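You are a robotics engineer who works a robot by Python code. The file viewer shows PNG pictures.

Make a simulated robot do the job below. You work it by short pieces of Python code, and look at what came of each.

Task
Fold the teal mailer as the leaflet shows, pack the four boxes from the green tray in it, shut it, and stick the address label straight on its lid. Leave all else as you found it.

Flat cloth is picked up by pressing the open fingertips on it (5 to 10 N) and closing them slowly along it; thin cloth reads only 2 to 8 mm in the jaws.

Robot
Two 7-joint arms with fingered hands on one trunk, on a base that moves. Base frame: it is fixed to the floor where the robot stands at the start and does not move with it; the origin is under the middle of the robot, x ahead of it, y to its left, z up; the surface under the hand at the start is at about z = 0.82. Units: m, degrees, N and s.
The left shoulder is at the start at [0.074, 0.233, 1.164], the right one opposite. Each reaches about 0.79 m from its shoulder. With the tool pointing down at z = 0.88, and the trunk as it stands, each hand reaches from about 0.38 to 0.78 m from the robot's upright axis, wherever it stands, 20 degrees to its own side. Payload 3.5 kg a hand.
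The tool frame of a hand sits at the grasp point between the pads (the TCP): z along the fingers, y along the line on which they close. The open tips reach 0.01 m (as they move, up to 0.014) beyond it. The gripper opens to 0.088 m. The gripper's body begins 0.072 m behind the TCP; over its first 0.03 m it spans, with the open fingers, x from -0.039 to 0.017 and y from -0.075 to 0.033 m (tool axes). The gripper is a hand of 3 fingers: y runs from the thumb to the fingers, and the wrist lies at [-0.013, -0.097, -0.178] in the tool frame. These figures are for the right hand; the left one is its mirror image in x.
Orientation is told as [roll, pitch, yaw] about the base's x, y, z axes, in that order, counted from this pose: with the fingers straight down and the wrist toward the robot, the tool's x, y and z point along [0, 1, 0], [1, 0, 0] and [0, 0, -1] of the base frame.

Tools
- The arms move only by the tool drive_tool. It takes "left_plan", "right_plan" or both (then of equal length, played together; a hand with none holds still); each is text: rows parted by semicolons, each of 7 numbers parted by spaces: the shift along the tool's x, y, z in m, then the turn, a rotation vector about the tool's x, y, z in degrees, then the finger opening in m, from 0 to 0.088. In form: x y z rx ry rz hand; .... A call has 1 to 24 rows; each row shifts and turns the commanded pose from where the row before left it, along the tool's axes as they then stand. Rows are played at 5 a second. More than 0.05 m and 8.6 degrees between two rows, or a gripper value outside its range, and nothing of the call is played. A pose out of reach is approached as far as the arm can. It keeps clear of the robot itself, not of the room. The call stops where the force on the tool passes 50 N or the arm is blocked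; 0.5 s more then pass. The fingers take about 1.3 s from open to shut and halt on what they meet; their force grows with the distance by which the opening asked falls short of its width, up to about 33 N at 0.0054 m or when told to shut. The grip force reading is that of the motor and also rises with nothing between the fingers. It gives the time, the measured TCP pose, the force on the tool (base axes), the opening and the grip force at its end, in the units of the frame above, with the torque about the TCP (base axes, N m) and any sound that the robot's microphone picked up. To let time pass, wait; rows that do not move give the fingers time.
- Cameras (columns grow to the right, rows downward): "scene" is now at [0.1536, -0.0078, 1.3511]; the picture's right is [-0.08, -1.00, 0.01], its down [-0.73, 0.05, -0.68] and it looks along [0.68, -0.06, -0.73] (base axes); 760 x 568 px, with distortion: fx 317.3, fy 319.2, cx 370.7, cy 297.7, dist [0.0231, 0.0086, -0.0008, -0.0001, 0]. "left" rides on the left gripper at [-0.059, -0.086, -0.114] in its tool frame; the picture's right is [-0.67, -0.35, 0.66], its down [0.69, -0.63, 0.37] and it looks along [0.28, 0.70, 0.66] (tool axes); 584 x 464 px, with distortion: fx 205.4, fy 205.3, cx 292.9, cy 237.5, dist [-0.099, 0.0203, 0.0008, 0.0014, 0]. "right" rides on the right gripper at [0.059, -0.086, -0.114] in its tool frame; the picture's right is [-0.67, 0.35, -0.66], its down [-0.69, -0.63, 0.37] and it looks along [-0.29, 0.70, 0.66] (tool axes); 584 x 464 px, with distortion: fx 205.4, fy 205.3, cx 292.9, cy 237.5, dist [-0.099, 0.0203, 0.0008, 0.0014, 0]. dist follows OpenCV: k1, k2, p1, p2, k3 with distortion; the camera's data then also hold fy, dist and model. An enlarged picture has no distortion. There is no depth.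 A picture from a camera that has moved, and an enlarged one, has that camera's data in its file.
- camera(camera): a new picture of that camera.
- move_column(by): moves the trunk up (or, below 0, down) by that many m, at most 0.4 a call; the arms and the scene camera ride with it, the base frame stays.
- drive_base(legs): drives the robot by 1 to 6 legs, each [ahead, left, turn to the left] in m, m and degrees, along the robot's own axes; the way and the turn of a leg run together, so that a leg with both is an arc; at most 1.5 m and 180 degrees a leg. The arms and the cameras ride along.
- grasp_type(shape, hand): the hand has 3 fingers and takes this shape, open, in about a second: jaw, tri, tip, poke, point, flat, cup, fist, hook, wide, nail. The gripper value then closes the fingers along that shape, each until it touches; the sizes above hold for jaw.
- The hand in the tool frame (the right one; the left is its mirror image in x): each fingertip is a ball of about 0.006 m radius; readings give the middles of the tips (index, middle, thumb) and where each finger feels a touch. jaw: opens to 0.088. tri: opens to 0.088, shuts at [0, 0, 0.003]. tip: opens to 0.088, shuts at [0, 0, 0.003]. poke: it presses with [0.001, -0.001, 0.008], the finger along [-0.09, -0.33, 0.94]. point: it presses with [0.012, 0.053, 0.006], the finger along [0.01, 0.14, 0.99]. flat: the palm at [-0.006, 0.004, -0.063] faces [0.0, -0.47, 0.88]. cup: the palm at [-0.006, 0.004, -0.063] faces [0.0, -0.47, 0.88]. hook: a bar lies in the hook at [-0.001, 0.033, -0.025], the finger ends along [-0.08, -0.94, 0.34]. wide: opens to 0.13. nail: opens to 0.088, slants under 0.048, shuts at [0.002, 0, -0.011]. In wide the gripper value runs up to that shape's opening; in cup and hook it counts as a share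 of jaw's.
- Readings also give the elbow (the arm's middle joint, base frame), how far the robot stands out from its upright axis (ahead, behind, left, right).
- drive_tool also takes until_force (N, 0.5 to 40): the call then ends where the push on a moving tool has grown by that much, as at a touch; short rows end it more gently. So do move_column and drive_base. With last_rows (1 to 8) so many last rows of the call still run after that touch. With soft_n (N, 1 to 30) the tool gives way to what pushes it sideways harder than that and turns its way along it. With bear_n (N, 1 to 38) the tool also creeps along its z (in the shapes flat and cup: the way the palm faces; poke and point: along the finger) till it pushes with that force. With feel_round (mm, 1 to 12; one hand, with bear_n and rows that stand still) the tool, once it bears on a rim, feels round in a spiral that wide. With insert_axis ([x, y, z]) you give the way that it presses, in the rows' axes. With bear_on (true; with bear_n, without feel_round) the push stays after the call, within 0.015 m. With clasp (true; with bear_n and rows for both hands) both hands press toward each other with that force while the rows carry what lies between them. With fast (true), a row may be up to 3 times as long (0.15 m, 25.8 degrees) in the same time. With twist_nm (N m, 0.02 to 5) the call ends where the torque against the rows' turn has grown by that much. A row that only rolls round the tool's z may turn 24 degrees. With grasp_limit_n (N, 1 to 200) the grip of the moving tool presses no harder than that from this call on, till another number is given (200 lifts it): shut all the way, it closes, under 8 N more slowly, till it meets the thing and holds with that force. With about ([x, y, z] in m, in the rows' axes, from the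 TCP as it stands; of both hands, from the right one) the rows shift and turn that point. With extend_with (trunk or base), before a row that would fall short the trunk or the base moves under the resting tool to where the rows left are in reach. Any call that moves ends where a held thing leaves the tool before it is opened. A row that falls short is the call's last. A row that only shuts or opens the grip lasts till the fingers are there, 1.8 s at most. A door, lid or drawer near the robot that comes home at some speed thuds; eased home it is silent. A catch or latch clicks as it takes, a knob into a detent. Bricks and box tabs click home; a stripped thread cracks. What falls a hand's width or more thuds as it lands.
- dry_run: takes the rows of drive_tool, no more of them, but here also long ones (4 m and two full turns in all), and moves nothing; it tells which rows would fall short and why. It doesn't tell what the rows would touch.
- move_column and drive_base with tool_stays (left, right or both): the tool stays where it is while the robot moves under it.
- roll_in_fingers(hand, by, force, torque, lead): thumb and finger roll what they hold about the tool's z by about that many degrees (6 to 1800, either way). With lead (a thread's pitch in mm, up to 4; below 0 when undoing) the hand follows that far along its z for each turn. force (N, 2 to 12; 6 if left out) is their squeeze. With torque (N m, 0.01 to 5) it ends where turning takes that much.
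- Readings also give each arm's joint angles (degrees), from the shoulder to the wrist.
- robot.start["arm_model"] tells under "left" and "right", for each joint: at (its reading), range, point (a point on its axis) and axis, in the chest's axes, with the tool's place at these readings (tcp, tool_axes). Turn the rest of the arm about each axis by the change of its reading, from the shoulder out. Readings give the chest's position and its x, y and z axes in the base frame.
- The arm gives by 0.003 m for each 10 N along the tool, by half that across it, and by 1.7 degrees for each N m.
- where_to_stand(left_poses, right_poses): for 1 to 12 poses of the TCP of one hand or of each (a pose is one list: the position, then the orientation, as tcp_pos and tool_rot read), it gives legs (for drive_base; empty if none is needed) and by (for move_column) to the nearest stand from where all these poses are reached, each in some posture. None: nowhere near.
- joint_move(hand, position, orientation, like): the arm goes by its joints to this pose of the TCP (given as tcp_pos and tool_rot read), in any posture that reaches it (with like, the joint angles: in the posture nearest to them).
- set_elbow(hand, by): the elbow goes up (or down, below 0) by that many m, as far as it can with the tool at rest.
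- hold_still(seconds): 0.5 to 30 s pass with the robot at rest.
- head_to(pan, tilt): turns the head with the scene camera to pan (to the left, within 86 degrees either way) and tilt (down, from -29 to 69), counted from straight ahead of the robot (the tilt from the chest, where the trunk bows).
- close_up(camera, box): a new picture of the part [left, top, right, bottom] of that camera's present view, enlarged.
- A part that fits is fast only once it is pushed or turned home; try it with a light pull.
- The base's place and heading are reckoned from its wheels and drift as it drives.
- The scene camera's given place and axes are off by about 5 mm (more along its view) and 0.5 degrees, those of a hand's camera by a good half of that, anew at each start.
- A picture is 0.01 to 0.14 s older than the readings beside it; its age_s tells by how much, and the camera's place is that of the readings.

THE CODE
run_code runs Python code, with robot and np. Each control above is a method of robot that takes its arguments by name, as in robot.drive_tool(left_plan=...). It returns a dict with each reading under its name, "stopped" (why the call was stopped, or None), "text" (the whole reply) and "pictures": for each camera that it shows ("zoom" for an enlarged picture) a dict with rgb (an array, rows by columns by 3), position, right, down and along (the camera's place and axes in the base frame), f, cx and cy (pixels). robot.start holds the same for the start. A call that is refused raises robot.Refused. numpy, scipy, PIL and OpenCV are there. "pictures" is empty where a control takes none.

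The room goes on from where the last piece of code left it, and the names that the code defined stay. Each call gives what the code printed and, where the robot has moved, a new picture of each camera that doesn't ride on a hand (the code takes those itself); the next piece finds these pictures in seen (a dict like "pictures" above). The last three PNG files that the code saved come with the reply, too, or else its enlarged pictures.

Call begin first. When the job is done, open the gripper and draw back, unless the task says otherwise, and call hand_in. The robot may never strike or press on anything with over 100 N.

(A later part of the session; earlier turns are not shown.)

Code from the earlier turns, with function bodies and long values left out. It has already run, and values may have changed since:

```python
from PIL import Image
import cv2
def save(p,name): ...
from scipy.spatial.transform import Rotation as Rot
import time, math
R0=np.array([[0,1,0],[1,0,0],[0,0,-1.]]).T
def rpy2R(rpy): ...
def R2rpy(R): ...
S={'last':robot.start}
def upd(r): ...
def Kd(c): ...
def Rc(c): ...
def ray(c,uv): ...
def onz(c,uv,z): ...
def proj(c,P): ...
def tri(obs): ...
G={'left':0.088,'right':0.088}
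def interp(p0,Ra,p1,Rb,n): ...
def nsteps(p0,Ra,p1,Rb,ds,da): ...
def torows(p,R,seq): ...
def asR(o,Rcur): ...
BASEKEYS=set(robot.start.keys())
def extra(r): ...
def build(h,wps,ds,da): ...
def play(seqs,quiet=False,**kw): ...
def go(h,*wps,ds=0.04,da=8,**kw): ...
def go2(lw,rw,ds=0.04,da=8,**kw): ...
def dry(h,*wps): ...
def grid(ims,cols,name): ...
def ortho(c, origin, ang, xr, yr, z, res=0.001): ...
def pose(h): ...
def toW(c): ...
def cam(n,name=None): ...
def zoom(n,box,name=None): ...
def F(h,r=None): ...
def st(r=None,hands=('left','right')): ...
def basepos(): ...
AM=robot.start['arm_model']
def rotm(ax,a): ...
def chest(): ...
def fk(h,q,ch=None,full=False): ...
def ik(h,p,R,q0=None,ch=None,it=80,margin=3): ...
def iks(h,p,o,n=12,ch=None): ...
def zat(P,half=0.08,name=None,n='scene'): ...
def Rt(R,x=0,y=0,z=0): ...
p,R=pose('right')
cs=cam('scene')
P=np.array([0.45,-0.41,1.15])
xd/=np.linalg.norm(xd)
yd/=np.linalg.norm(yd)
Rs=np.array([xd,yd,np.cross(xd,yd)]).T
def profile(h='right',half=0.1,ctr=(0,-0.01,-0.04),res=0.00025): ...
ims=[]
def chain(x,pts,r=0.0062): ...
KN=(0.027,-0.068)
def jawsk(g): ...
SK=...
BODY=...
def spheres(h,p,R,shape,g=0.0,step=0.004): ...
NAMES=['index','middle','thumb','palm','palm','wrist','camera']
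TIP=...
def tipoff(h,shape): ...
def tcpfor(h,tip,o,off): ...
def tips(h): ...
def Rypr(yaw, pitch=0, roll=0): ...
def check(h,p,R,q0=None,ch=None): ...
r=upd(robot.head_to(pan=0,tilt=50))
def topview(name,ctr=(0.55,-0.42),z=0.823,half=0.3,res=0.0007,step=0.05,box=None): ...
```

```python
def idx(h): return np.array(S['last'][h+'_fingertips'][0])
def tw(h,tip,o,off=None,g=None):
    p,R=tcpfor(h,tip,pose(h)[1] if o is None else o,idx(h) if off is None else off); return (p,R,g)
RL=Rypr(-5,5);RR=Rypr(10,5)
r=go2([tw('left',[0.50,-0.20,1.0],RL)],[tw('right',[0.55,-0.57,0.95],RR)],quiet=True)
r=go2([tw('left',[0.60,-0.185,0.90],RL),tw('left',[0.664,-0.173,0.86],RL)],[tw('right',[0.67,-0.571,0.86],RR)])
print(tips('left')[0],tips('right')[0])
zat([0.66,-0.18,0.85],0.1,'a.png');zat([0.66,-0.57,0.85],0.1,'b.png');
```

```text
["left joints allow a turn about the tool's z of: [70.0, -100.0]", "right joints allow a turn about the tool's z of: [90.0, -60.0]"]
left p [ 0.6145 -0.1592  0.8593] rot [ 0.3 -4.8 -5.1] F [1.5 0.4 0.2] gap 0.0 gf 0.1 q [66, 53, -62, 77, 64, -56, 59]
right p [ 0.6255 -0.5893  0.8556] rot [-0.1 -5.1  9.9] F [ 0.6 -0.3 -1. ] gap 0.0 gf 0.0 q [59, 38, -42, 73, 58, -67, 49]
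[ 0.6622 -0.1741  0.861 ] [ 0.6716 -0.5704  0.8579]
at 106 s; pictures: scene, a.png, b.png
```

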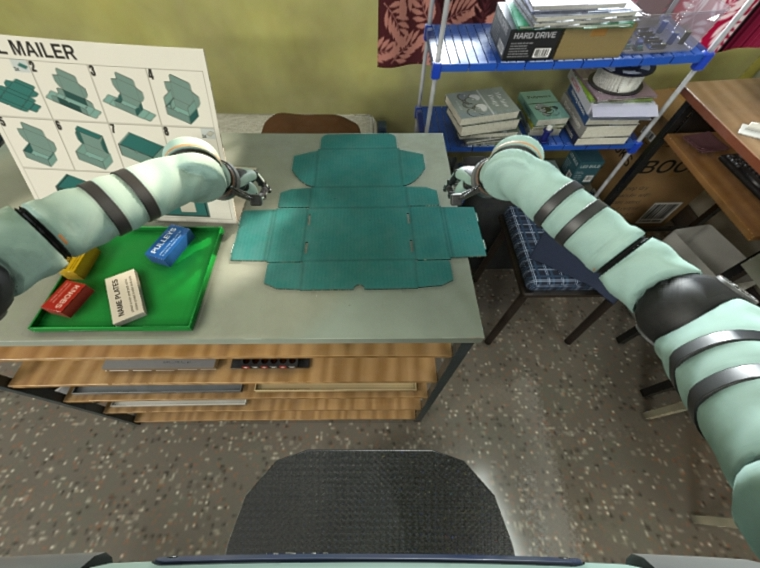

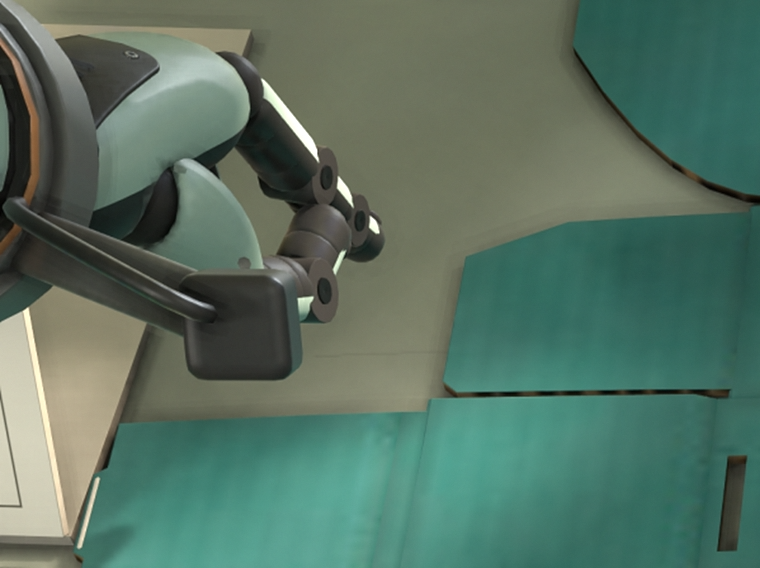

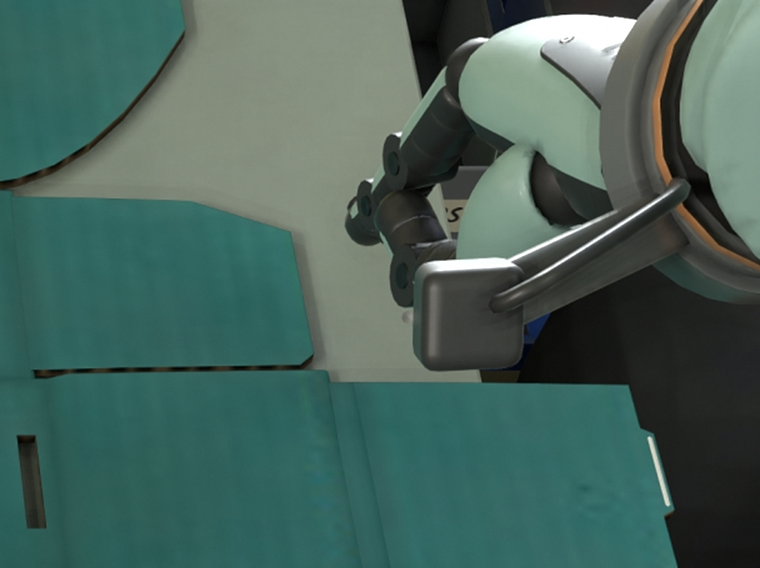

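```python
def mark(c,pts,name=None,col=(255,0,0)):
    im=c['rgb'].copy()
    for uv in proj(c,pts): cv2.circle(im,(int(round(uv[0])),int(round(uv[1]))),3,col,-1)
    if name: Image.fromarray(im).save(name)
    return im
r=go('left',tw('left',[0.663,-0.174,0.836],RL),quiet=True)
r=go('left',tw('left',[0.663,-0.174,0.821],RL)+(6,),until_force=2)
r=go('right',tw('right',[0.671,-0.571,0.836],RR),quiet=True)
r=go('right',tw('right',[0.671,-0.571,0.821],RR)+(6,),until_force=2)
print(tips('left')[0],tips('right')[0])
za=zat(tips('left')[0],0.06);zb=zat(tips('right')[0],0.06)
mark(za,tips('left'),'a.png');mark(zb,tips('right'),'b.png');
```

```text
['left_touch: [[-0.0109, 0.051, 0.0079], -, -]', "left joints allow a turn about the tool's z of: [20.0, -90.0]"]
left p [ 0.6151 -0.1572  0.8214] rot [ 0.2 -5.4 -5. ] F [-0.3  0.3  0.8] gap 0.0 gf 0.0 q [64, 50, -64, 74, 59, -51, 59]
["right joints allow a turn about the tool's z of: [80.0, -60.0]", "stopped in row 6 (right hand): the force on the tool changed by as much as was asked; the commanded pose now lies on the row's line, as far along as the tool got"]
STOPPED stopped in row 6 (right hand): the force on the tool changed by as much as was asked; the commanded pose now lies on the row's line, as far along as the tool got
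right p [ 0.625  -0.5904  0.8214] rot [ 0.  -5.  10.2] F [-0.1  0.6  0.1] gap 0.0805 gf 0.0 q [58, 36, -43, 69, 55, -61, 46]
[ 0.6674 -0.173   0.8259] [ 0.6747 -0.5697  0.8276]
at 112 s; pictures: scene, a.png, b.png
```

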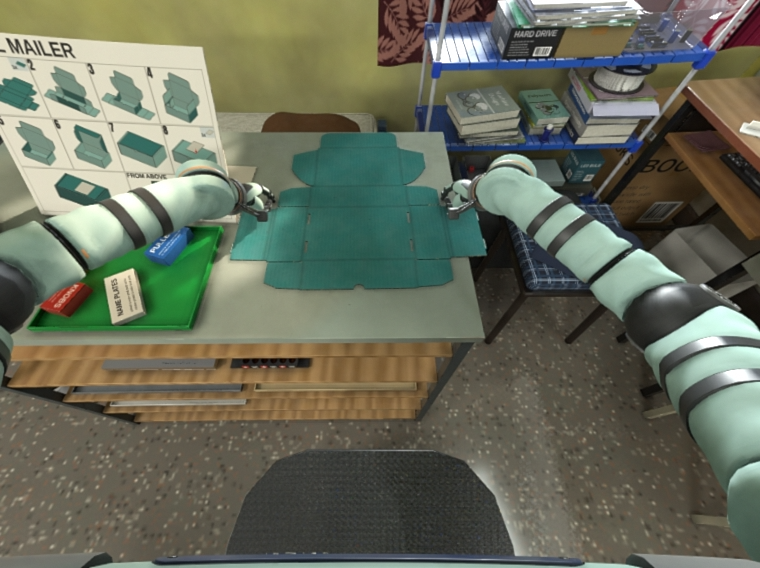

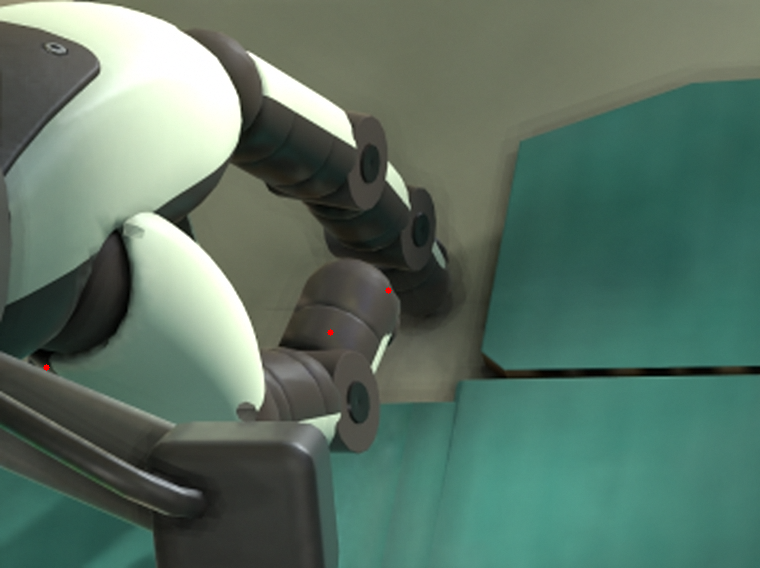

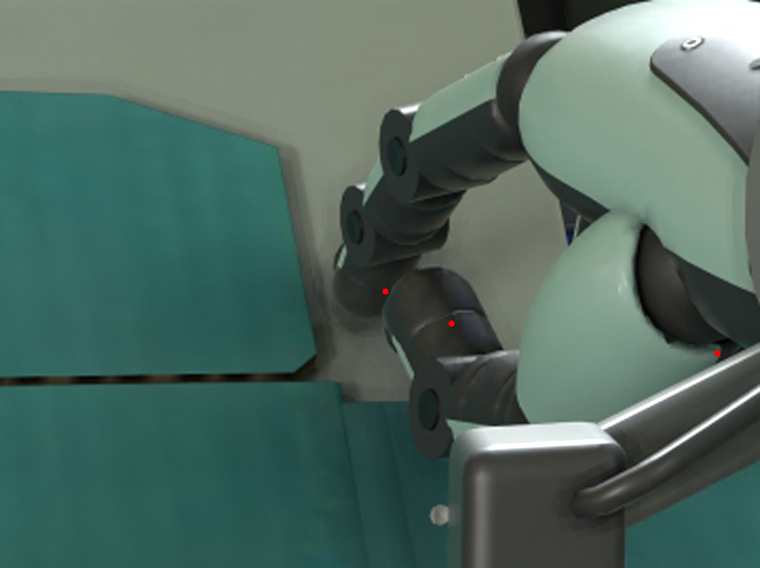

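```python
CAL=[(za,tips('left')[0],(420,287)),(zb,tips('right')[0],(362,289))]
r=go2([tw('left',[0.650,-0.178,0.8268],RL),tw('left',[0.59,-0.215,0.8268],RL)],[tw('right',[0.659,-0.572,0.8268],RR),tw('right',[0.597,-0.612,0.8268],RR)],ds=0.008)
print(tips('left')[0],tips('right')[0])
```

```text
['left_touch: [[-0.012, 0.0519, 0.0047], -, -]', "left joints allow a turn about the tool's z of: [30.0, -120.0]", "right joints allow a turn about the tool's z of: [130.0, -110.0]"]
left p [ 0.5374 -0.201   0.8226] rot [-0.1 -5.1 -5. ] F [0.2 0.  1.3] gap 0.0805 gf 0.1 q [58, 55, -62, 97, 51, -65, 80]
right p [ 0.5467 -0.6319  0.821 ] rot [ 0.  -4.9  9.8] F [0.4 0.3 0. ] gap 0.0 gf 0.1 q [44, 49, -39, 93, 54, -67, 55]
[ 0.5889 -0.218   0.8275] [ 0.597  -0.6114  0.825 ]
at 115 s; pictures: scene
```

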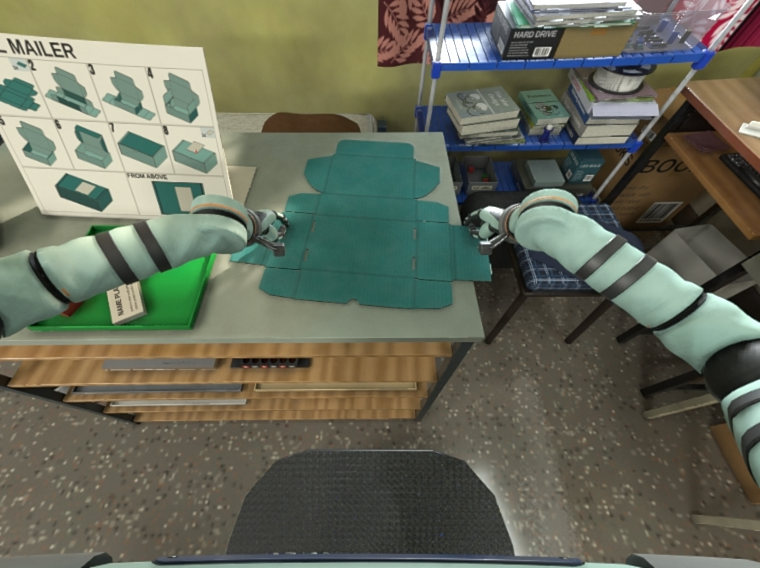

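```python
za=zat(tips('left')[0],0.08);mark(za,tips('left'),'a.png')
cam('left','b.png')
topview('c.png',(0.58,-0.40));
```

```text
at 115 s; pictures: a.png, b.png, c.png
```

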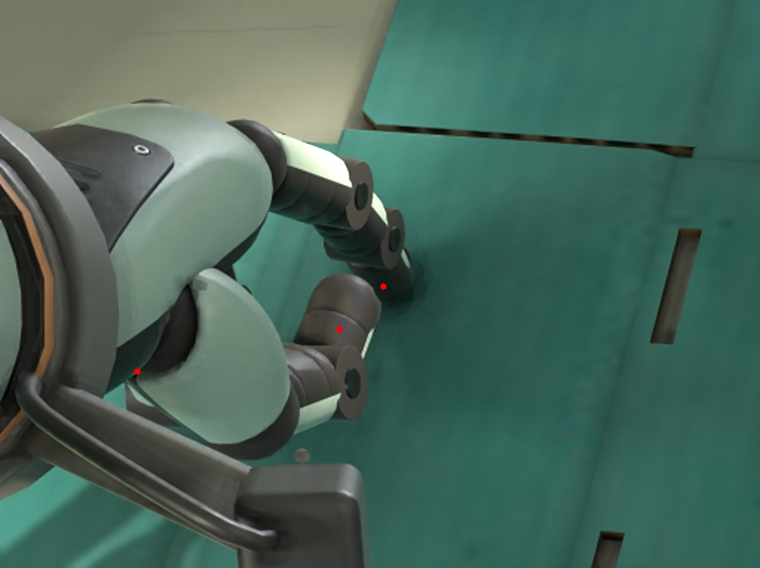

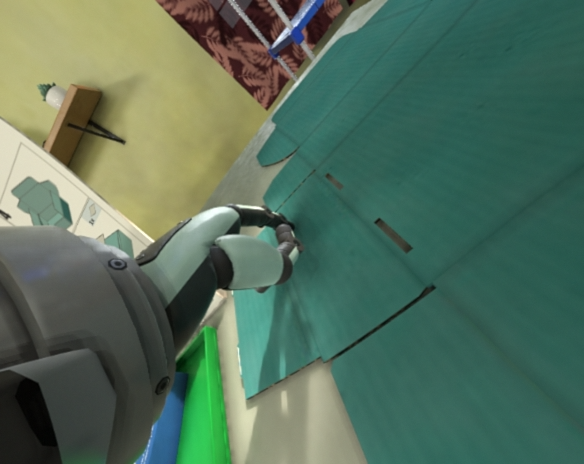

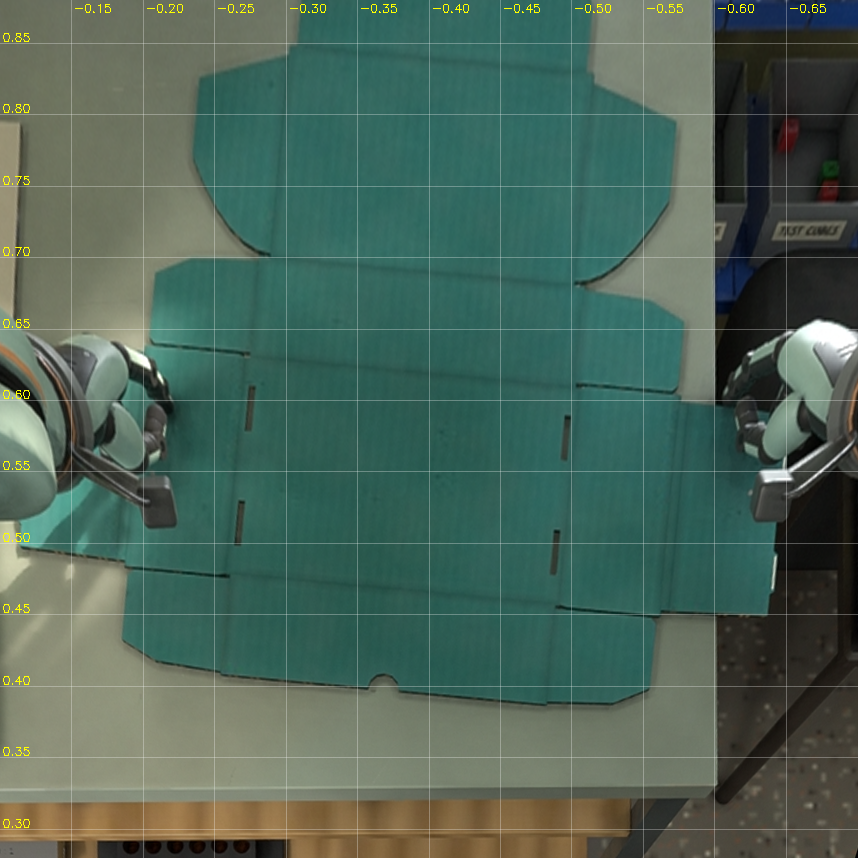

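```python
CMD={'left':None,'right':None}
def cpose(h): return CMD[h] if CMD[h] is not None else pose(h)
def resync(*hs):
    for h in hs or ('left','right'): CMD[h]=None
def build(h,wps,ds,da):
    p,R=cpose(h); g=G[h]; seq=[]
    for w in wps:
        q=p if w[0] is None else np.array(w[0],float); Q=asR(w[1] if len(w)>1 else None,R)
        g=w[2] if len(w)>2 and w[2] is not None else g
        n=w[3] if len(w)>3 else nsteps(p,R,q,Q,ds,da)
        seq+=[(a,b,g) for a,b in interp(p,R,q,Q,n)]; p,R=q,Q
    return seq
def extra(r):
    return [l for l in r['text'].split('\n') if l.strip() and l.split(':')[0] not in BASEKEYS and 'joints allow' not in l]
def play(seqs,quiet=False,**kw):
    n=max(len(s) for s in seqs.values())
    for h in seqs: seqs[h]=seqs[h]+[seqs[h][-1]]*(n-len(seqs[h]))
    rows={h:torows(*cpose(h),seqs[h]) for h in seqs}
    for i in range(0,n,24):
        r=upd(robot.drive_tool(**{h+'_plan':'; '.join(rows[h][i:i+24]) for h in seqs},**kw))
        e=extra(r); short=any('reach' in l or 'short' in l for l in e)
        for h in seqs:
            tp,tR,G[h]=seqs[h][min(n,i+24)-1]
            mp,mR=pose(h)
            if r['stopped'] or short or 'bear_n' in kw or 'soft_n' in kw or np.linalg.norm(mp-tp)>0.012: CMD[h]=None
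            elif np.linalg.norm(F(h))<2 and h+'_touch' not in r:
                CMD[h]=(tp+0.3*(mp-tp),tR@Rot.from_rotvec(0.3*Rot.from_matrix(tR.T@mR).as_rotvec()).as_matrix())
            else: CMD[h]=(tp,tR)
        if e and (not quiet or short or r['stopped']): print([l[:230] for l in e])
        if r['stopped'] or short: break
    if not quiet: st(r,list(seqs))
    r['ok']=not(r['stopped'] or short)
    return r
def up(h,dz,**kw):
    p,R=cpose(h); return go(h,(p+[0,0,dz],R),**kw)
def tw(h,tip,o,off=None,g=None):
    p,R=tcpfor(h,tip,cpose(h)[1] if o is None else o,idx(h) if off is None else off); return (p,R,g)
r=go2([(pose('left')[0]+[0,0,0.05],None),([0.45,-0.15,1.0],Rypr(-30))],[(pose('right')[0]+[0,0,0.05],None)],quiet=True)
CALD=[];ims=[]
for P in ([0.55,-0.60,0.86],[0.40,-0.62,0.86],[0.36,-0.45,0.85],[0.42,-0.33,0.86],[0.58,-0.36,0.86],[0.52,-0.48,0.88],[0.50,-0.40,1.02],[0.42,-0.55,1.02]):
    r=go('right',tw('right',P,Rypr(65,10)),quiet=True)
    z=zat(tips('right')[0],0.06); uv=proj(z,tips('right')[0])[0]
    M=np.float32([[2,0,200-2*uv[0]],[0,2,200-2*uv[1]]])
    im=cv2.warpAffine(z['rgb'],M,(400,400),flags=cv2.INTER_CUBIC); cv2.circle(im,(200,200),3,(255,0,0),-1)
    ims.append(im);CALD.append((z,tips('right')[0],uv))
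    print(pose('right')[0]-cpose('right')[0],z['position'],z['f'])
grid(ims,4,'a.png')
```

```text
[-0.0002 -0.0013 -0.0016] [ 0.0942 -0.4023  1.3358] 4326.4
[0.0007 0.0006 0.0008] [ 0.0941 -0.4025  1.3358] 3865.1
[ 0.0007 -0.      0.0003] [ 0.0938 -0.4018  1.3359] 3548.7
[-0.0005  0.0003  0.0008] [ 0.0941 -0.4017  1.3354] 3703.2
[0.0012 0.0009 0.0005] [ 0.0952 -0.4011  1.3353] 4315.4
[-0.0005 -0.0007 -0.0004] [ 0.0949 -0.4015  1.3353] 4021.8
[-0.0006 -0.0001  0.0003] [ 0.0949 -0.4011  1.3349] 3266.3
[-0.0001  0.0004 -0.0001] [ 0.0951 -0.402   1.3341] 2979.6
at 130 s; pictures: scene, a.png
```

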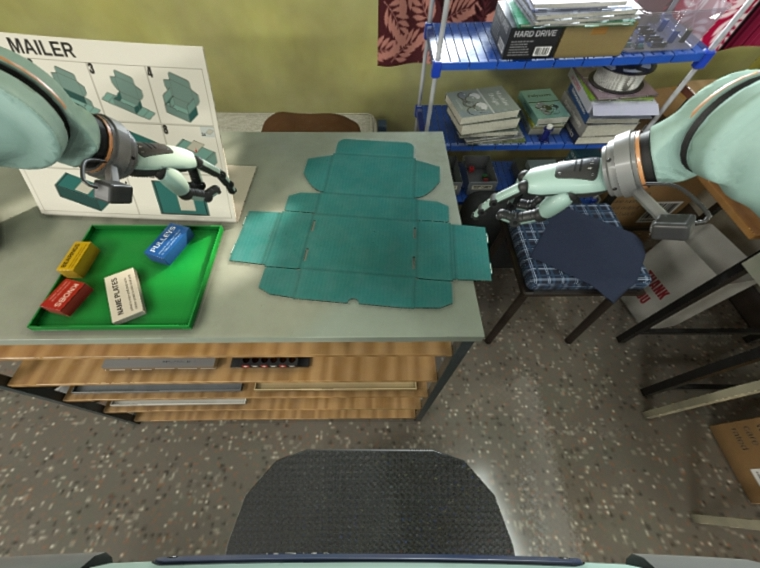

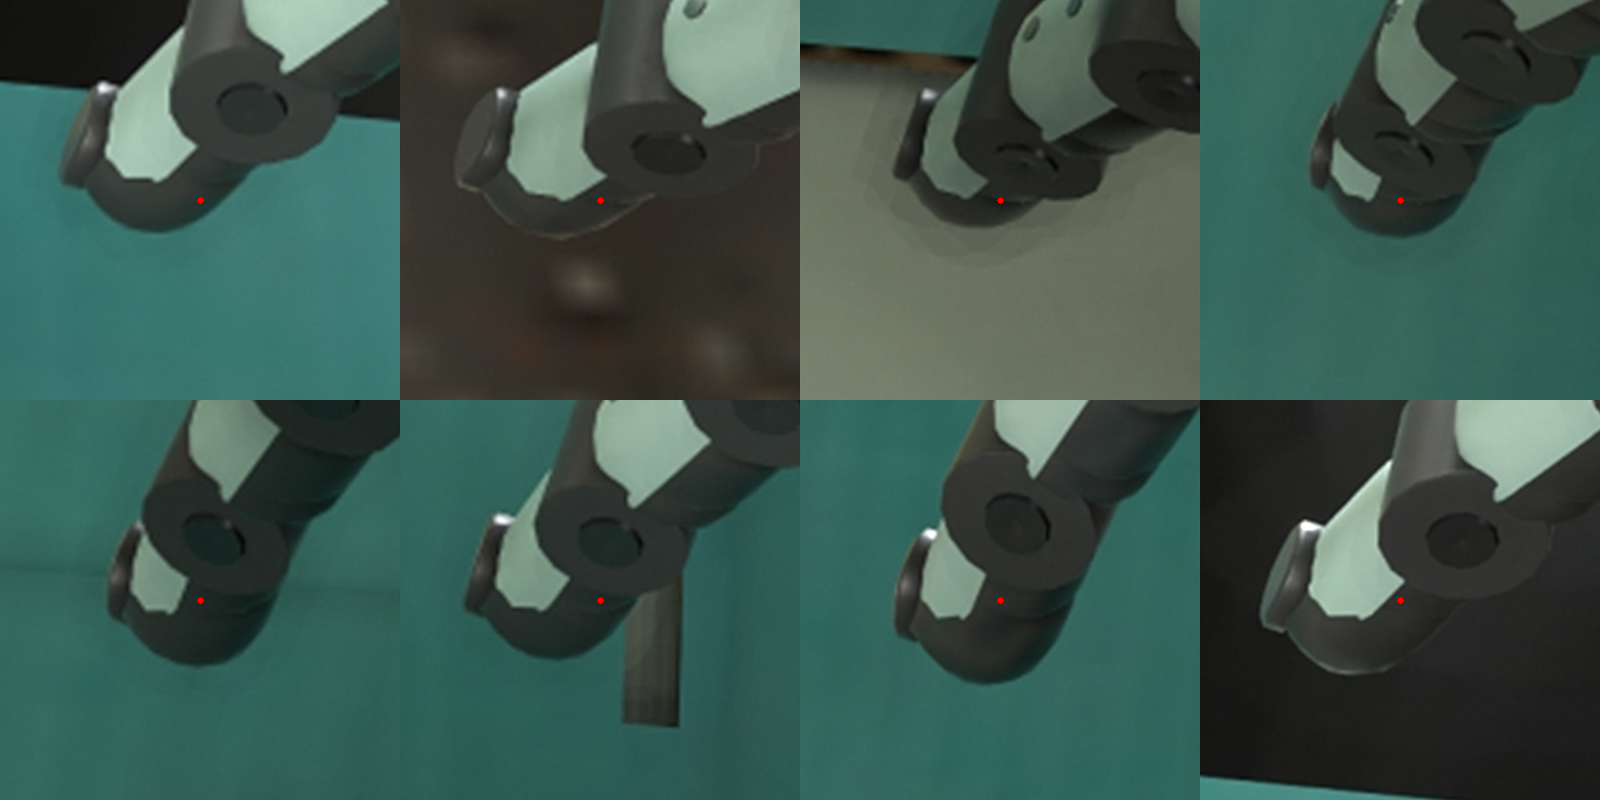

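```python
from scipy.optimize import least_squares
offs=np.array([(-40,-42),(-38,-38),(-22,-42),(-3,-34),(-1,-6),(-44,-13),(-12,11),(-48,0)])/2
sc=cam('scene');Rsc=Rc(sc)
data=[(z,P,uv+o) for (z,P,uv),o in zip(CALD,offs)]+[(z,P,np.array(uv,float)) for z,P,uv in CAL]
def corr(c,x,Rs):
    c=dict(c); D=Rs@Rot.from_rotvec(x[3:]).as_matrix()@Rs.T
    c['position']=c['position']+Rs@x[:3]
    for k in ('right','down','along'): c[k]=D@c[k]
    return c
def res(x):
    o=[]
    for z,P,uv in data:
        d=np.linalg.norm(P-z['position']); o+=list((proj(corr(z,x,Rsc),P)[0]-uv)/z['f']*d/0.001)
    return np.r_[o,x[:3]/[0.005,0.005,0.01],x[3:]/0.009]
sol=least_squares(res,np.zeros(6),x_scale=0.005);print(sol.x,np.round(res(sol.x),1))
XC={'scene':sol.x,'left':np.zeros(6),'right':np.zeros(6)}
def rawcam(n): return toW(robot.camera(camera=n)['pictures'][n])
def cam(n,name=None):
    p=rawcam(n); p=corr(p,XC[n],Rc(p))
    if name: save(p,name)
    return p
def zoom(n,box,name=None):
    Rs=Rc(rawcam(n))
    p=corr(toW(robot.close_up(camera=n,box=[int(b) for b in box])['pictures']['zoom']),XC[n],Rs)
    if name: save(p,name)
    return p
r=go('right',([0.40,-0.70,1.0],Rypr(30)),quiet=True)
zc=topview('a.png',(0.61,-0.39),half=0.31,res=0.0005,z=0.8228)
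```

```text
[ 0.0026  0.0018 -0.0101 -0.0022 -0.0035  0.001 ] [-0.2  1.8 -1.4 -0.3  0.3 -0.2  1.   0.2  0.3 -0.3  1.6 -0.3 -0.1 -0.1 -0.7 -0.6 -1.8  0.4  1.3 -0.5  0.5  0.4 -1.  -0.2 -0.4  0.1]
at 132 s; pictures: scene, a.png
```

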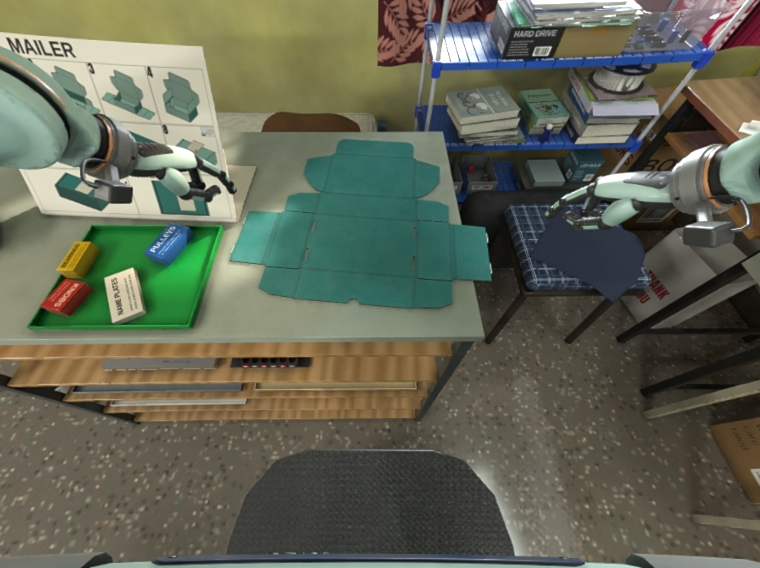

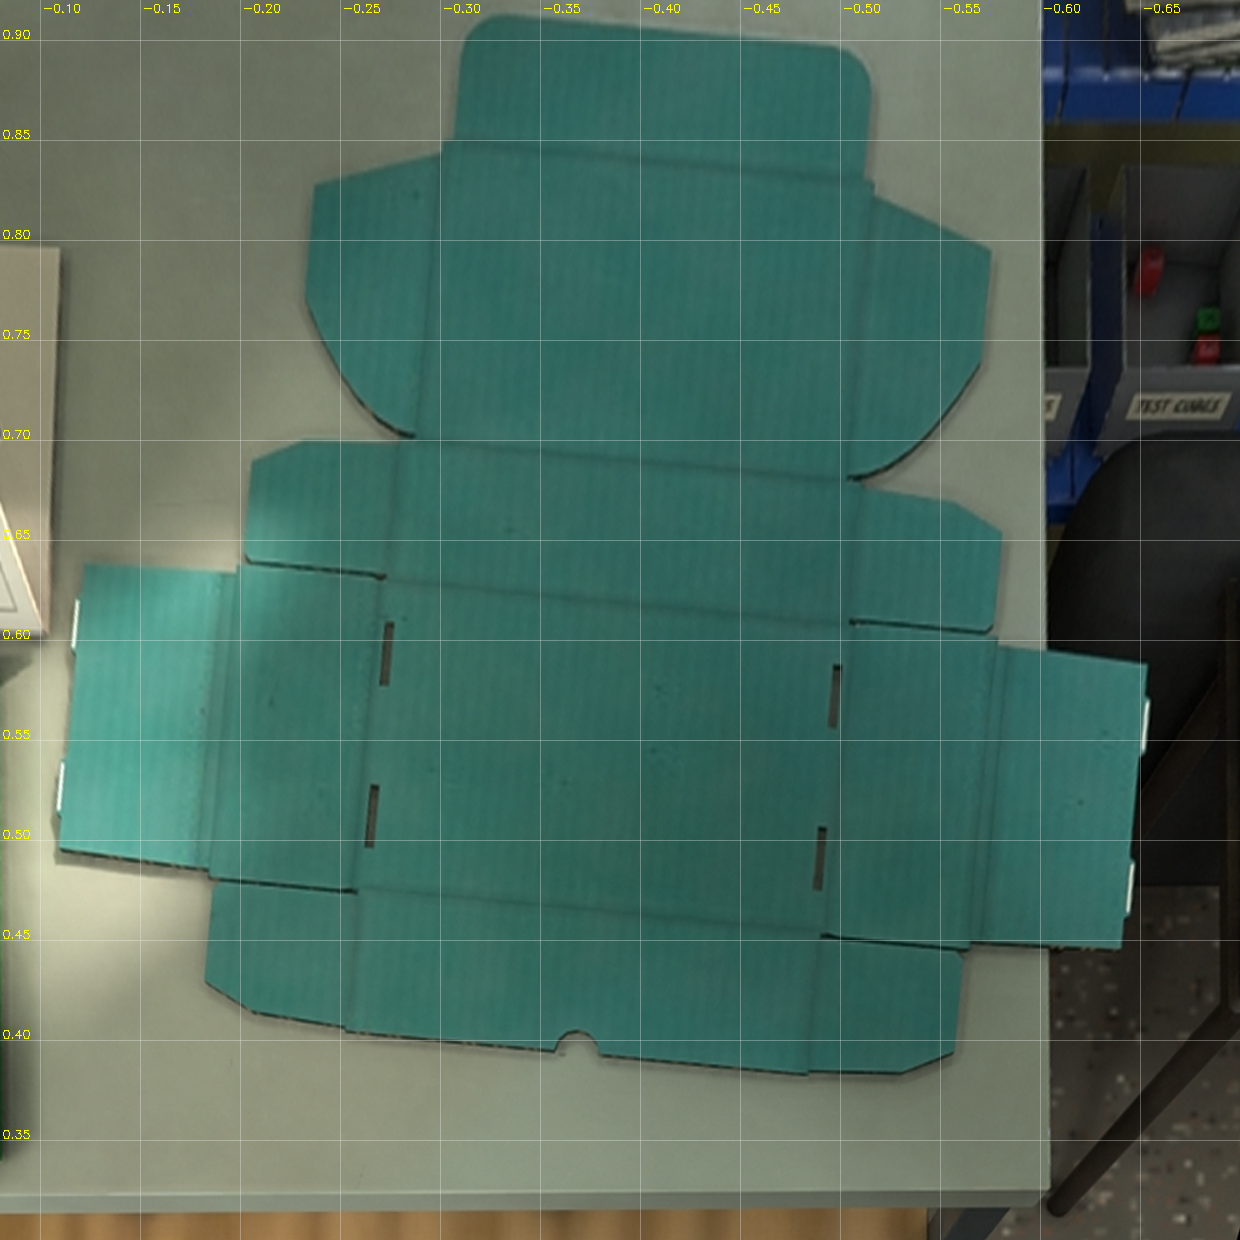

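```python
A_,B_=0.0775,0.1178;H_=0.0715;EY=0.1158;LD=0.149;LY=0.108
# name: (parent, hinge point, hinge axis (so that + folds up), polygon in flat coords x=back,y=left)
PAN={'floor':(None,None,None,[(-A_,-B_),(A_,-B_),(A_,B_),(-A_,B_)]),
 'front':('floor',(-A_,0),(0,1),[(-A_,-EY),(-A_,EY),(-A_-H_,EY),(-A_-H_,-EY)]),
 'back':('floor',(A_,0),(0,-1),[(A_,-EY),(A_,EY),(A_+H_,EY),(A_+H_,-EY)]),
 'lid':('back',(A_+H_,0),(0,-1),[(A_+H_,-LY),(A_+H_,LY),(A_+H_+LD,LY),(A_+H_+LD,-LY)]),
 'tuck':('lid',(A_+H_+LD,0),(0,-1),[(A_+H_+LD+a,b) for a,b in [(0,-0.1025),(0,0.1025),(0.048,0.1025),(0.061,0.097),(0.066,0.085),(0.066,-0.085),(0.061,-0.097),(0.048,-0.1025)]])}
for s,n in((1,'L'),(-1,'R')):
    PAN['out'+n]=('floor',(0,s*B_),(s,0),[(-A_,s*B_),(A_,s*B_),(A_,s*(B_+0.0735)),(-A_,s*(B_+0.0735))])
    y1=B_+0.0735;y2=y1+0.008;y3=y2+0.068
    PAN['sp'+n]=('out'+n,(0,s*y1),(s,0),[(-0.074,s*y1),(0.074,s*y1),(0.074,s*y2),(-0.074,s*y2)])
    PAN['in'+n]=('sp'+n,(0,s*y2),(s,0),[(-0.074,s*y2),(0.074,s*y2),(0.071,s*y3),(-0.071,s*y3)])
    for t,m,par in((-1,'F','front'),(1,'B','back')):
        PAN['ear'+m+n]=(par,(0,s*EY),(s,0),[(t*a,s*b) for a,b in [(A_+0.002,EY),(A_+H_-0.002,EY),(A_+H_-0.006,EY+0.048),(A_+H_-0.018,EY+0.073),(A_+0.002,EY+0.073)]])
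    x0=A_+H_
    PAN['wing'+n]=('lid',(0,s*LY),(s,0),[(x0+a,s*(LY+b)) for a,b in [(0.002,0),(0.143,0),(0.122,0.062),(0.064,0.062),(0.03,0.041),(0.012,0.024),(0.004,0.011)]])
BX={'c':np.array([0.542,-0.3816]),'yaw':-5.36,'ang':{}}
def frames(bx=None,**over):
    bx=bx or BX; ang=dict(bx['ang']);ang.update(over);T={}
    def get(n):
        if n in T: return T[n]
        par,hp,ax,_=PAN[n]
        if par is None:
            T[n]=(rotm((0,0,1),math.radians(bx['yaw'])),np.array([*bx['c'],bx.get('z',0.8215)]))
        else:
            R,t=get(par);Q=rotm((ax[0],ax[1],0),math.radians(ang.get(n,0)));h=np.array([*hp,0.])
            T[n]=(R@Q,t+R@(h-Q@h))
        return T[n]
    for n in PAN:get(n)
    return T
def ppt(n,x,y,off=0,bx=None,**over):
    R,t=frames(bx,**over)[n]; return t+R@np.array([x,y,off])
def bpt(x,y,z): 
    p=ppt('floor',x,y); p[2]=z; return p
def tobox(P):
    R,t=frames()['floor']; q=(np.array(P)-t)@R; q[...,2]=np.array(P)[...,2]; return q
def overlay(c,name=None,bx=None,only=None,**over):
    im=c['rgb'].copy();T=frames(bx,**over)
    for n in (only or PAN):
        R,t=T[n];P=np.array([t+R@np.array([x,y,0]) for x,y in PAN[n][3]])
        P=np.vstack([np.linspace(a,b,6) for a,b in zip(P,np.roll(P,-1,0))])
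        if ((P-c['position'])@c['along']).min()<0.02: continue
        cv2.polylines(im,[np.round(proj(c,P)*8).astype(np.int32)],True,(255,60,60),1,cv2.LINE_AA,3)
    if name: Image.fromarray(im).save(name)
    return im
def pdist(n,P,T):
    R,t=T[n];Q=(P-t)@R;poly=np.array(PAN[n][3]);a=poly;b=np.roll(poly,-1,0)
    d=b-a;w=Q[:,None,:2]-a;s=np.clip((w*d).sum(-1)/(d*d).sum(-1),0,1)
    e=np.linalg.norm(w-s[...,None]*d,axis=-1).min(1)
    cr=d[:,0]*w[...,1]-d[:,1]*w[...,0];ins=(cr>=0).all(1)|(cr<=0).all(1)
    return np.hypot(np.where(ins,0,e),Q[:,2])-0.0014
def tabledist(P):
    lo=np.array([0.324,-0.603,0.795]);hi=np.array([0.945,0.53,0.82])
    d=np.maximum(lo-P,P-hi); return np.where((d<0).all(1),d.max(1),np.linalg.norm(np.maximum(d,0),axis=1))
def clear(h,p,R,shape,g=0,thr=0.008,bx=None,q=None,**over):
    sp,lab=spheres(h,p,R,shape,g);names=[NAMES[l] for l in lab]
    if q is not None:
        pts=fk(h,q,full=True)[2]; fa=np.linspace(pts[5],pts[3],12)
        sp=np.vstack([sp,np.c_[fa,np.full(12,0.05)]]);names+=['forearm']*12
    T=frames(bx,**over);out=[];names=np.array(names)
    for n in list(PAN)+['table']:
        d=(tabledist(sp[:,:3]) if n=='table' else pdist(n,sp[:,:3],T))-sp[:,3]
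        for nm in set(names[d<thr]): out.append('%s-%s %.0f'%(nm,n,1000*d[names==nm].min()))
    return out
def boxview(name='a.png',half=0.3,ov=True,dz=0.05,**over):
    z=zat(bpt(0.03,0,0.82+dz),half)
    if ov: overlay(z,name,**over)
    else: save(z,name)
    return z
boxview();
```

```text
at 132 s; pictures: a.png
```

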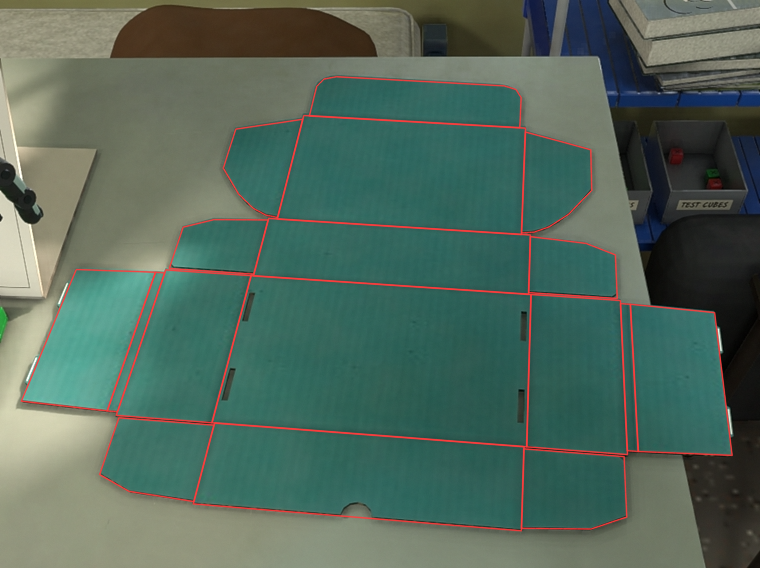

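```python
RL=Rypr(-15,0);RR=Rypr(10,0)
pl=bpt(A_+0.012,0.201,0.86);pr=bpt(0.088,-0.237,0.86)
r=go2([tw('left',[0.58,-0.20,0.90],RL),tw('left',pl,RL)],[tw('right',pr,RR)],quiet=True)
r=go2([tw('left',bpt(A_+0.012,0.201,0.832),RL)],[tw('right',bpt(0.088,-0.237,0.819),RR)],quiet=True)
r=go('left',(None,None,None,5),bear_n=3)
print(tips('left')[0],tips('right')[0],tobox(tips('left')[0]),tobox(tips('right')[0]))
zl=cpose('left')[0][2]
dl=bpt(A_+0.003,0.193,0)-bpt(A_+0.012,0.201,0);dr=bpt(0.080,-0.237,0)-bpt(0.088,-0.237,0)
l0=cpose('left')[0]+[0,0,-0.0007];r0=cpose('right')[0]
DL=np.array([0.4905,-0.307,0])-bpt(A_+0.003,0.193,0);DR=np.array([0.49,-0.737,0])-bpt(0.080,-0.237,0)
r=go2([(l0+dl,None,None,2),(l0+dl+0.35*DL,None,None,9)],[(r0+dr,None,None,2),(r0+dr+0.35*DR,None,None,9)])
print(tips('left')[0],tips('right')[0])
zat(tips('left')[0],0.08,'a.png');
```

```text
['left_mean force: [0.15, -0.03, 0.2]', 'left_touch: [[-0.0122, 0.0522, 0.0048], -, -]', 'right_mean force: [0.14, 0.24, -0.08]']
left p [ 0.6043 -0.1635  0.8253] rot [  0.1   0.  -15. ] F [-0.   0.5  0.3] gap 0.0805 gf 0.1 q [65, 50, -61, 72, 75, -53, 39]
[ 0.6513 -0.1887  0.8262] [ 0.6091 -0.6268  0.8193] [0.0908 0.2023 0.8262] [ 0.0897 -0.2379  0.8193]
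['left_touch: [[-0.0131, 0.0533, 0.0045], -, -]']
left p [ 0.5419 -0.2089  0.8244] rot [  0.1  -0.1 -14.9] F [0.6 0.8 2.5] gap 0.0 gf 0.1 q [61, 54, -62, 92, 63, -61, 60]
right p [ 0.5108 -0.6832  0.8183] rot [ 0.  -0.1  9.8] F [ 0.8 -0.3  0.7] gap 0.0 gf 0.1 q [41, 59, -39, 98, 63, -66, 52]
[ 0.5891 -0.2345  0.8249] [ 0.5605 -0.6633  0.8186]
at 140 s; pictures: scene, a.png
```

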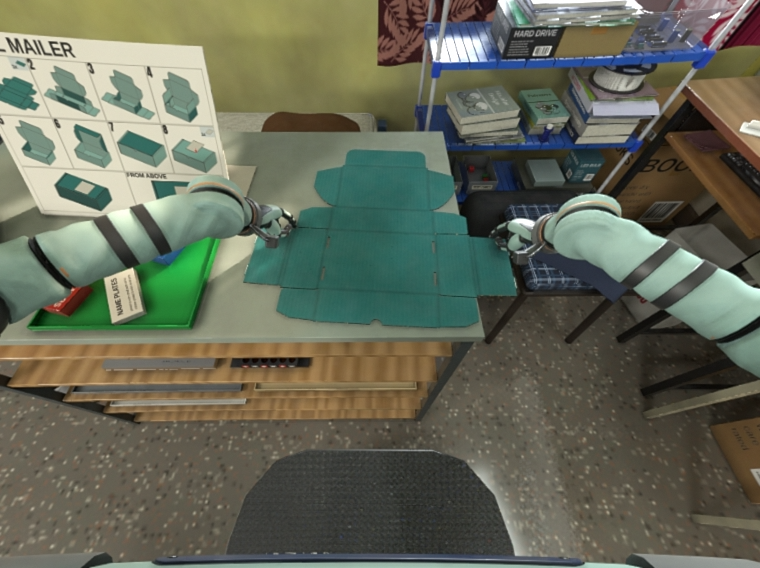

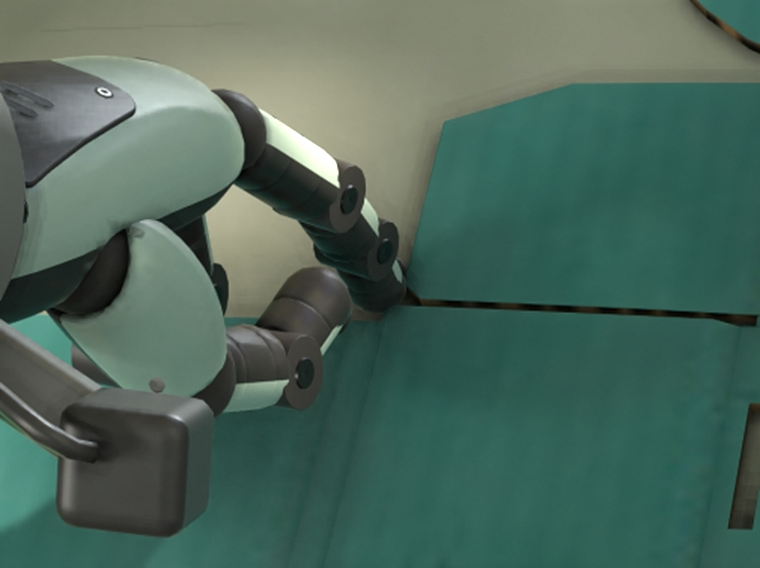

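```python
r=go2([(l0+dl+DL,None,None,18)],[(r0+dr+DR,None,None,18)])
print(tips('left')[0],tips('right')[0])
r=go2([(cpose('left')[0]+[0.003,0.003,0.0],None),(cpose('left')[0]+[0.003,0.003,0.06],None),([0.40,-0.18,0.96],Rypr(-40))],[(cpose('right')[0]+[0.008,0,0],None),(cpose('right')[0]+[0.008,0,0.06],None),([0.36,-0.84,0.96],Rypr(20))],quiet=True)
BX['c']=np.array([0.41,-0.50]);BX['yaw']=0
zb=boxview();
```

```text
['left_touch: [[-0.012, 0.0514, 0.0034], -, -]']
left p [ 0.4443 -0.2806  0.8258] rot [  0.1  -0.1 -15. ] F [0.4 0.5 1.6] gap 0.0806 gf 0.1 q [57, 52, -64, 114, 55, -80, 86]
right p [ 0.4409 -0.7573  0.8193] rot [ 0.  -0.1  9.8] F [ 0.1 -0.9 -0.2] gap 0.0 gf 0.0 q [25, 75, -33, 109, 65, -54, 49]
[ 0.4915 -0.3041  0.8262] [ 0.4907 -0.7374  0.8196]
at 147 s; pictures: scene, a.png
```

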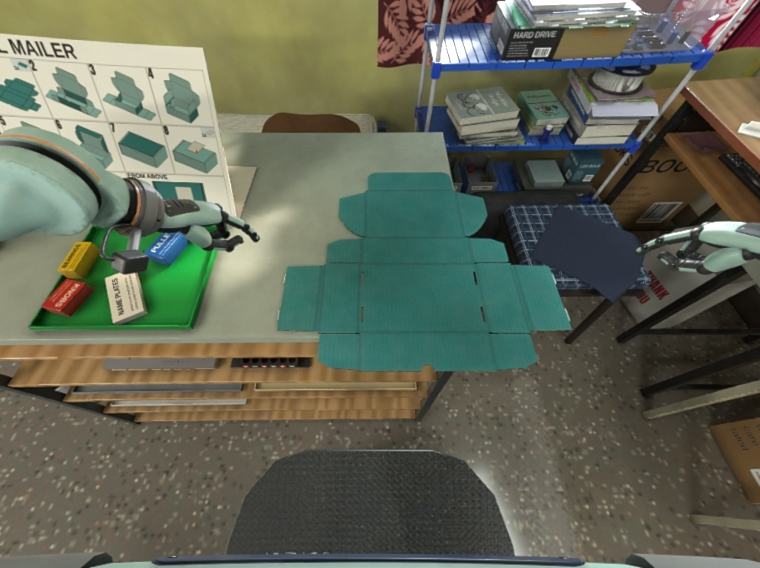

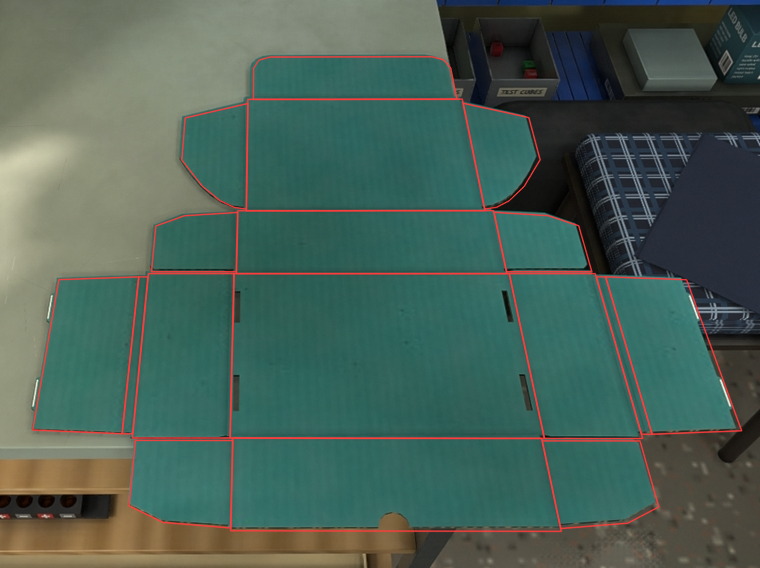

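```python
r=upd(robot.drive_base(legs=[[-0.12,-0.09,0]]));resync();print(basepos(),extra(r))
r=upd(robot.grasp_type(shape='jaw',hand='left'));G['left']=0.088
r=upd(robot.grasp_type(shape='flat',hand='right'));G['right']=0.088
print(r['right_fingertips'])
s=cam('scene');print('desk',onz(s,(740,200),0.75))
zb=boxview();
def plancheck(h,wps,shape,g=0,angs=None,thr=0.006,every=1):
    q=S['last'][h+'_joint angles']
    for i,w in enumerate(wps):
        q,e,pts=ik(h,w[0],w[1],q);m=AM[h]['rg']
        if i%every==0 or e>1e-3: print(i,'e%.3f'%e,np.round(q).astype(int).tolist(),'elb',np.round(pts[3],2),clear(h,w[0],w[1],shape,g,thr,q=q,**(angs[i] if angs else {})))
Rf=Rypr(30,5)
ths=[0,20,40,60,80,100,120]
wps=[tw('right',ppt('front',-A_-0.053,-0.05,-0.0076,front=t),Rf,TIP['flat']) for t in ths]
plancheck('right',wps,'flat',angs=[{'front':t} for t in ths])
plancheck('left',[(bpt(0.02,0.03,0.832),Rypr(-70))],'jaw',0.06,[{'front':120}])
```

```text
(array([-0.1706, -0.4915,  0.    ]), 0.29999999999999893) []
[[0.0101, 0.0786, -0.0184], [-0.009, 0.0812, -0.0096], [0.0347, 0.0473, -0.0389]]
desk [ 0.6206 -1.4289  0.75  ]
0 e0.117 [-63, 144, 38, 137, 161, 32, -63] elb [ 0.07 -0.93  1.26] ['index-front -6', 'middle-front -6']
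1 e0.105 [-63, 144, 39, 137, 161, 33, -63] elb [ 0.07 -0.93  1.26] ['index-front -3', 'middle-front -7']
2 e0.095 [-63, 144, 41, 137, 161, 34, -63] elb [ 0.07 -0.93  1.26] ['index-front 4', 'middle-front -4']
3 e0.089 [-63, 144, 42, 136, 161, 33, -63] elb [ 0.07 -0.93  1.26] ['middle-front 0']
4 e0.088 [-63, 144, 43, 133, 161, 31, -61] elb [ 0.07 -0.93  1.26] ['middle-front 0']
5 e0.091 [-63, 144, 44, 131, 161, 29, -60] elb [ 0.07 -0.93  1.26] ['middle-front -0']
6 e0.098 [-63, 144, 44, 128, 161, 26, -58] elb [ 0.07 -0.93  1.26] ['middle-front -0']
0 e0.000 [71, 27, -57, 59, 104, -64, -18] elb [ 0.18 -0.21  1.04] ['thumb-floor 1', 'index-floor 1', 'middle-floor -0', 'thumb-table 4', 'index-table 3', 'middle-table 3']
at 154 s; pictures: scene, a.png
```

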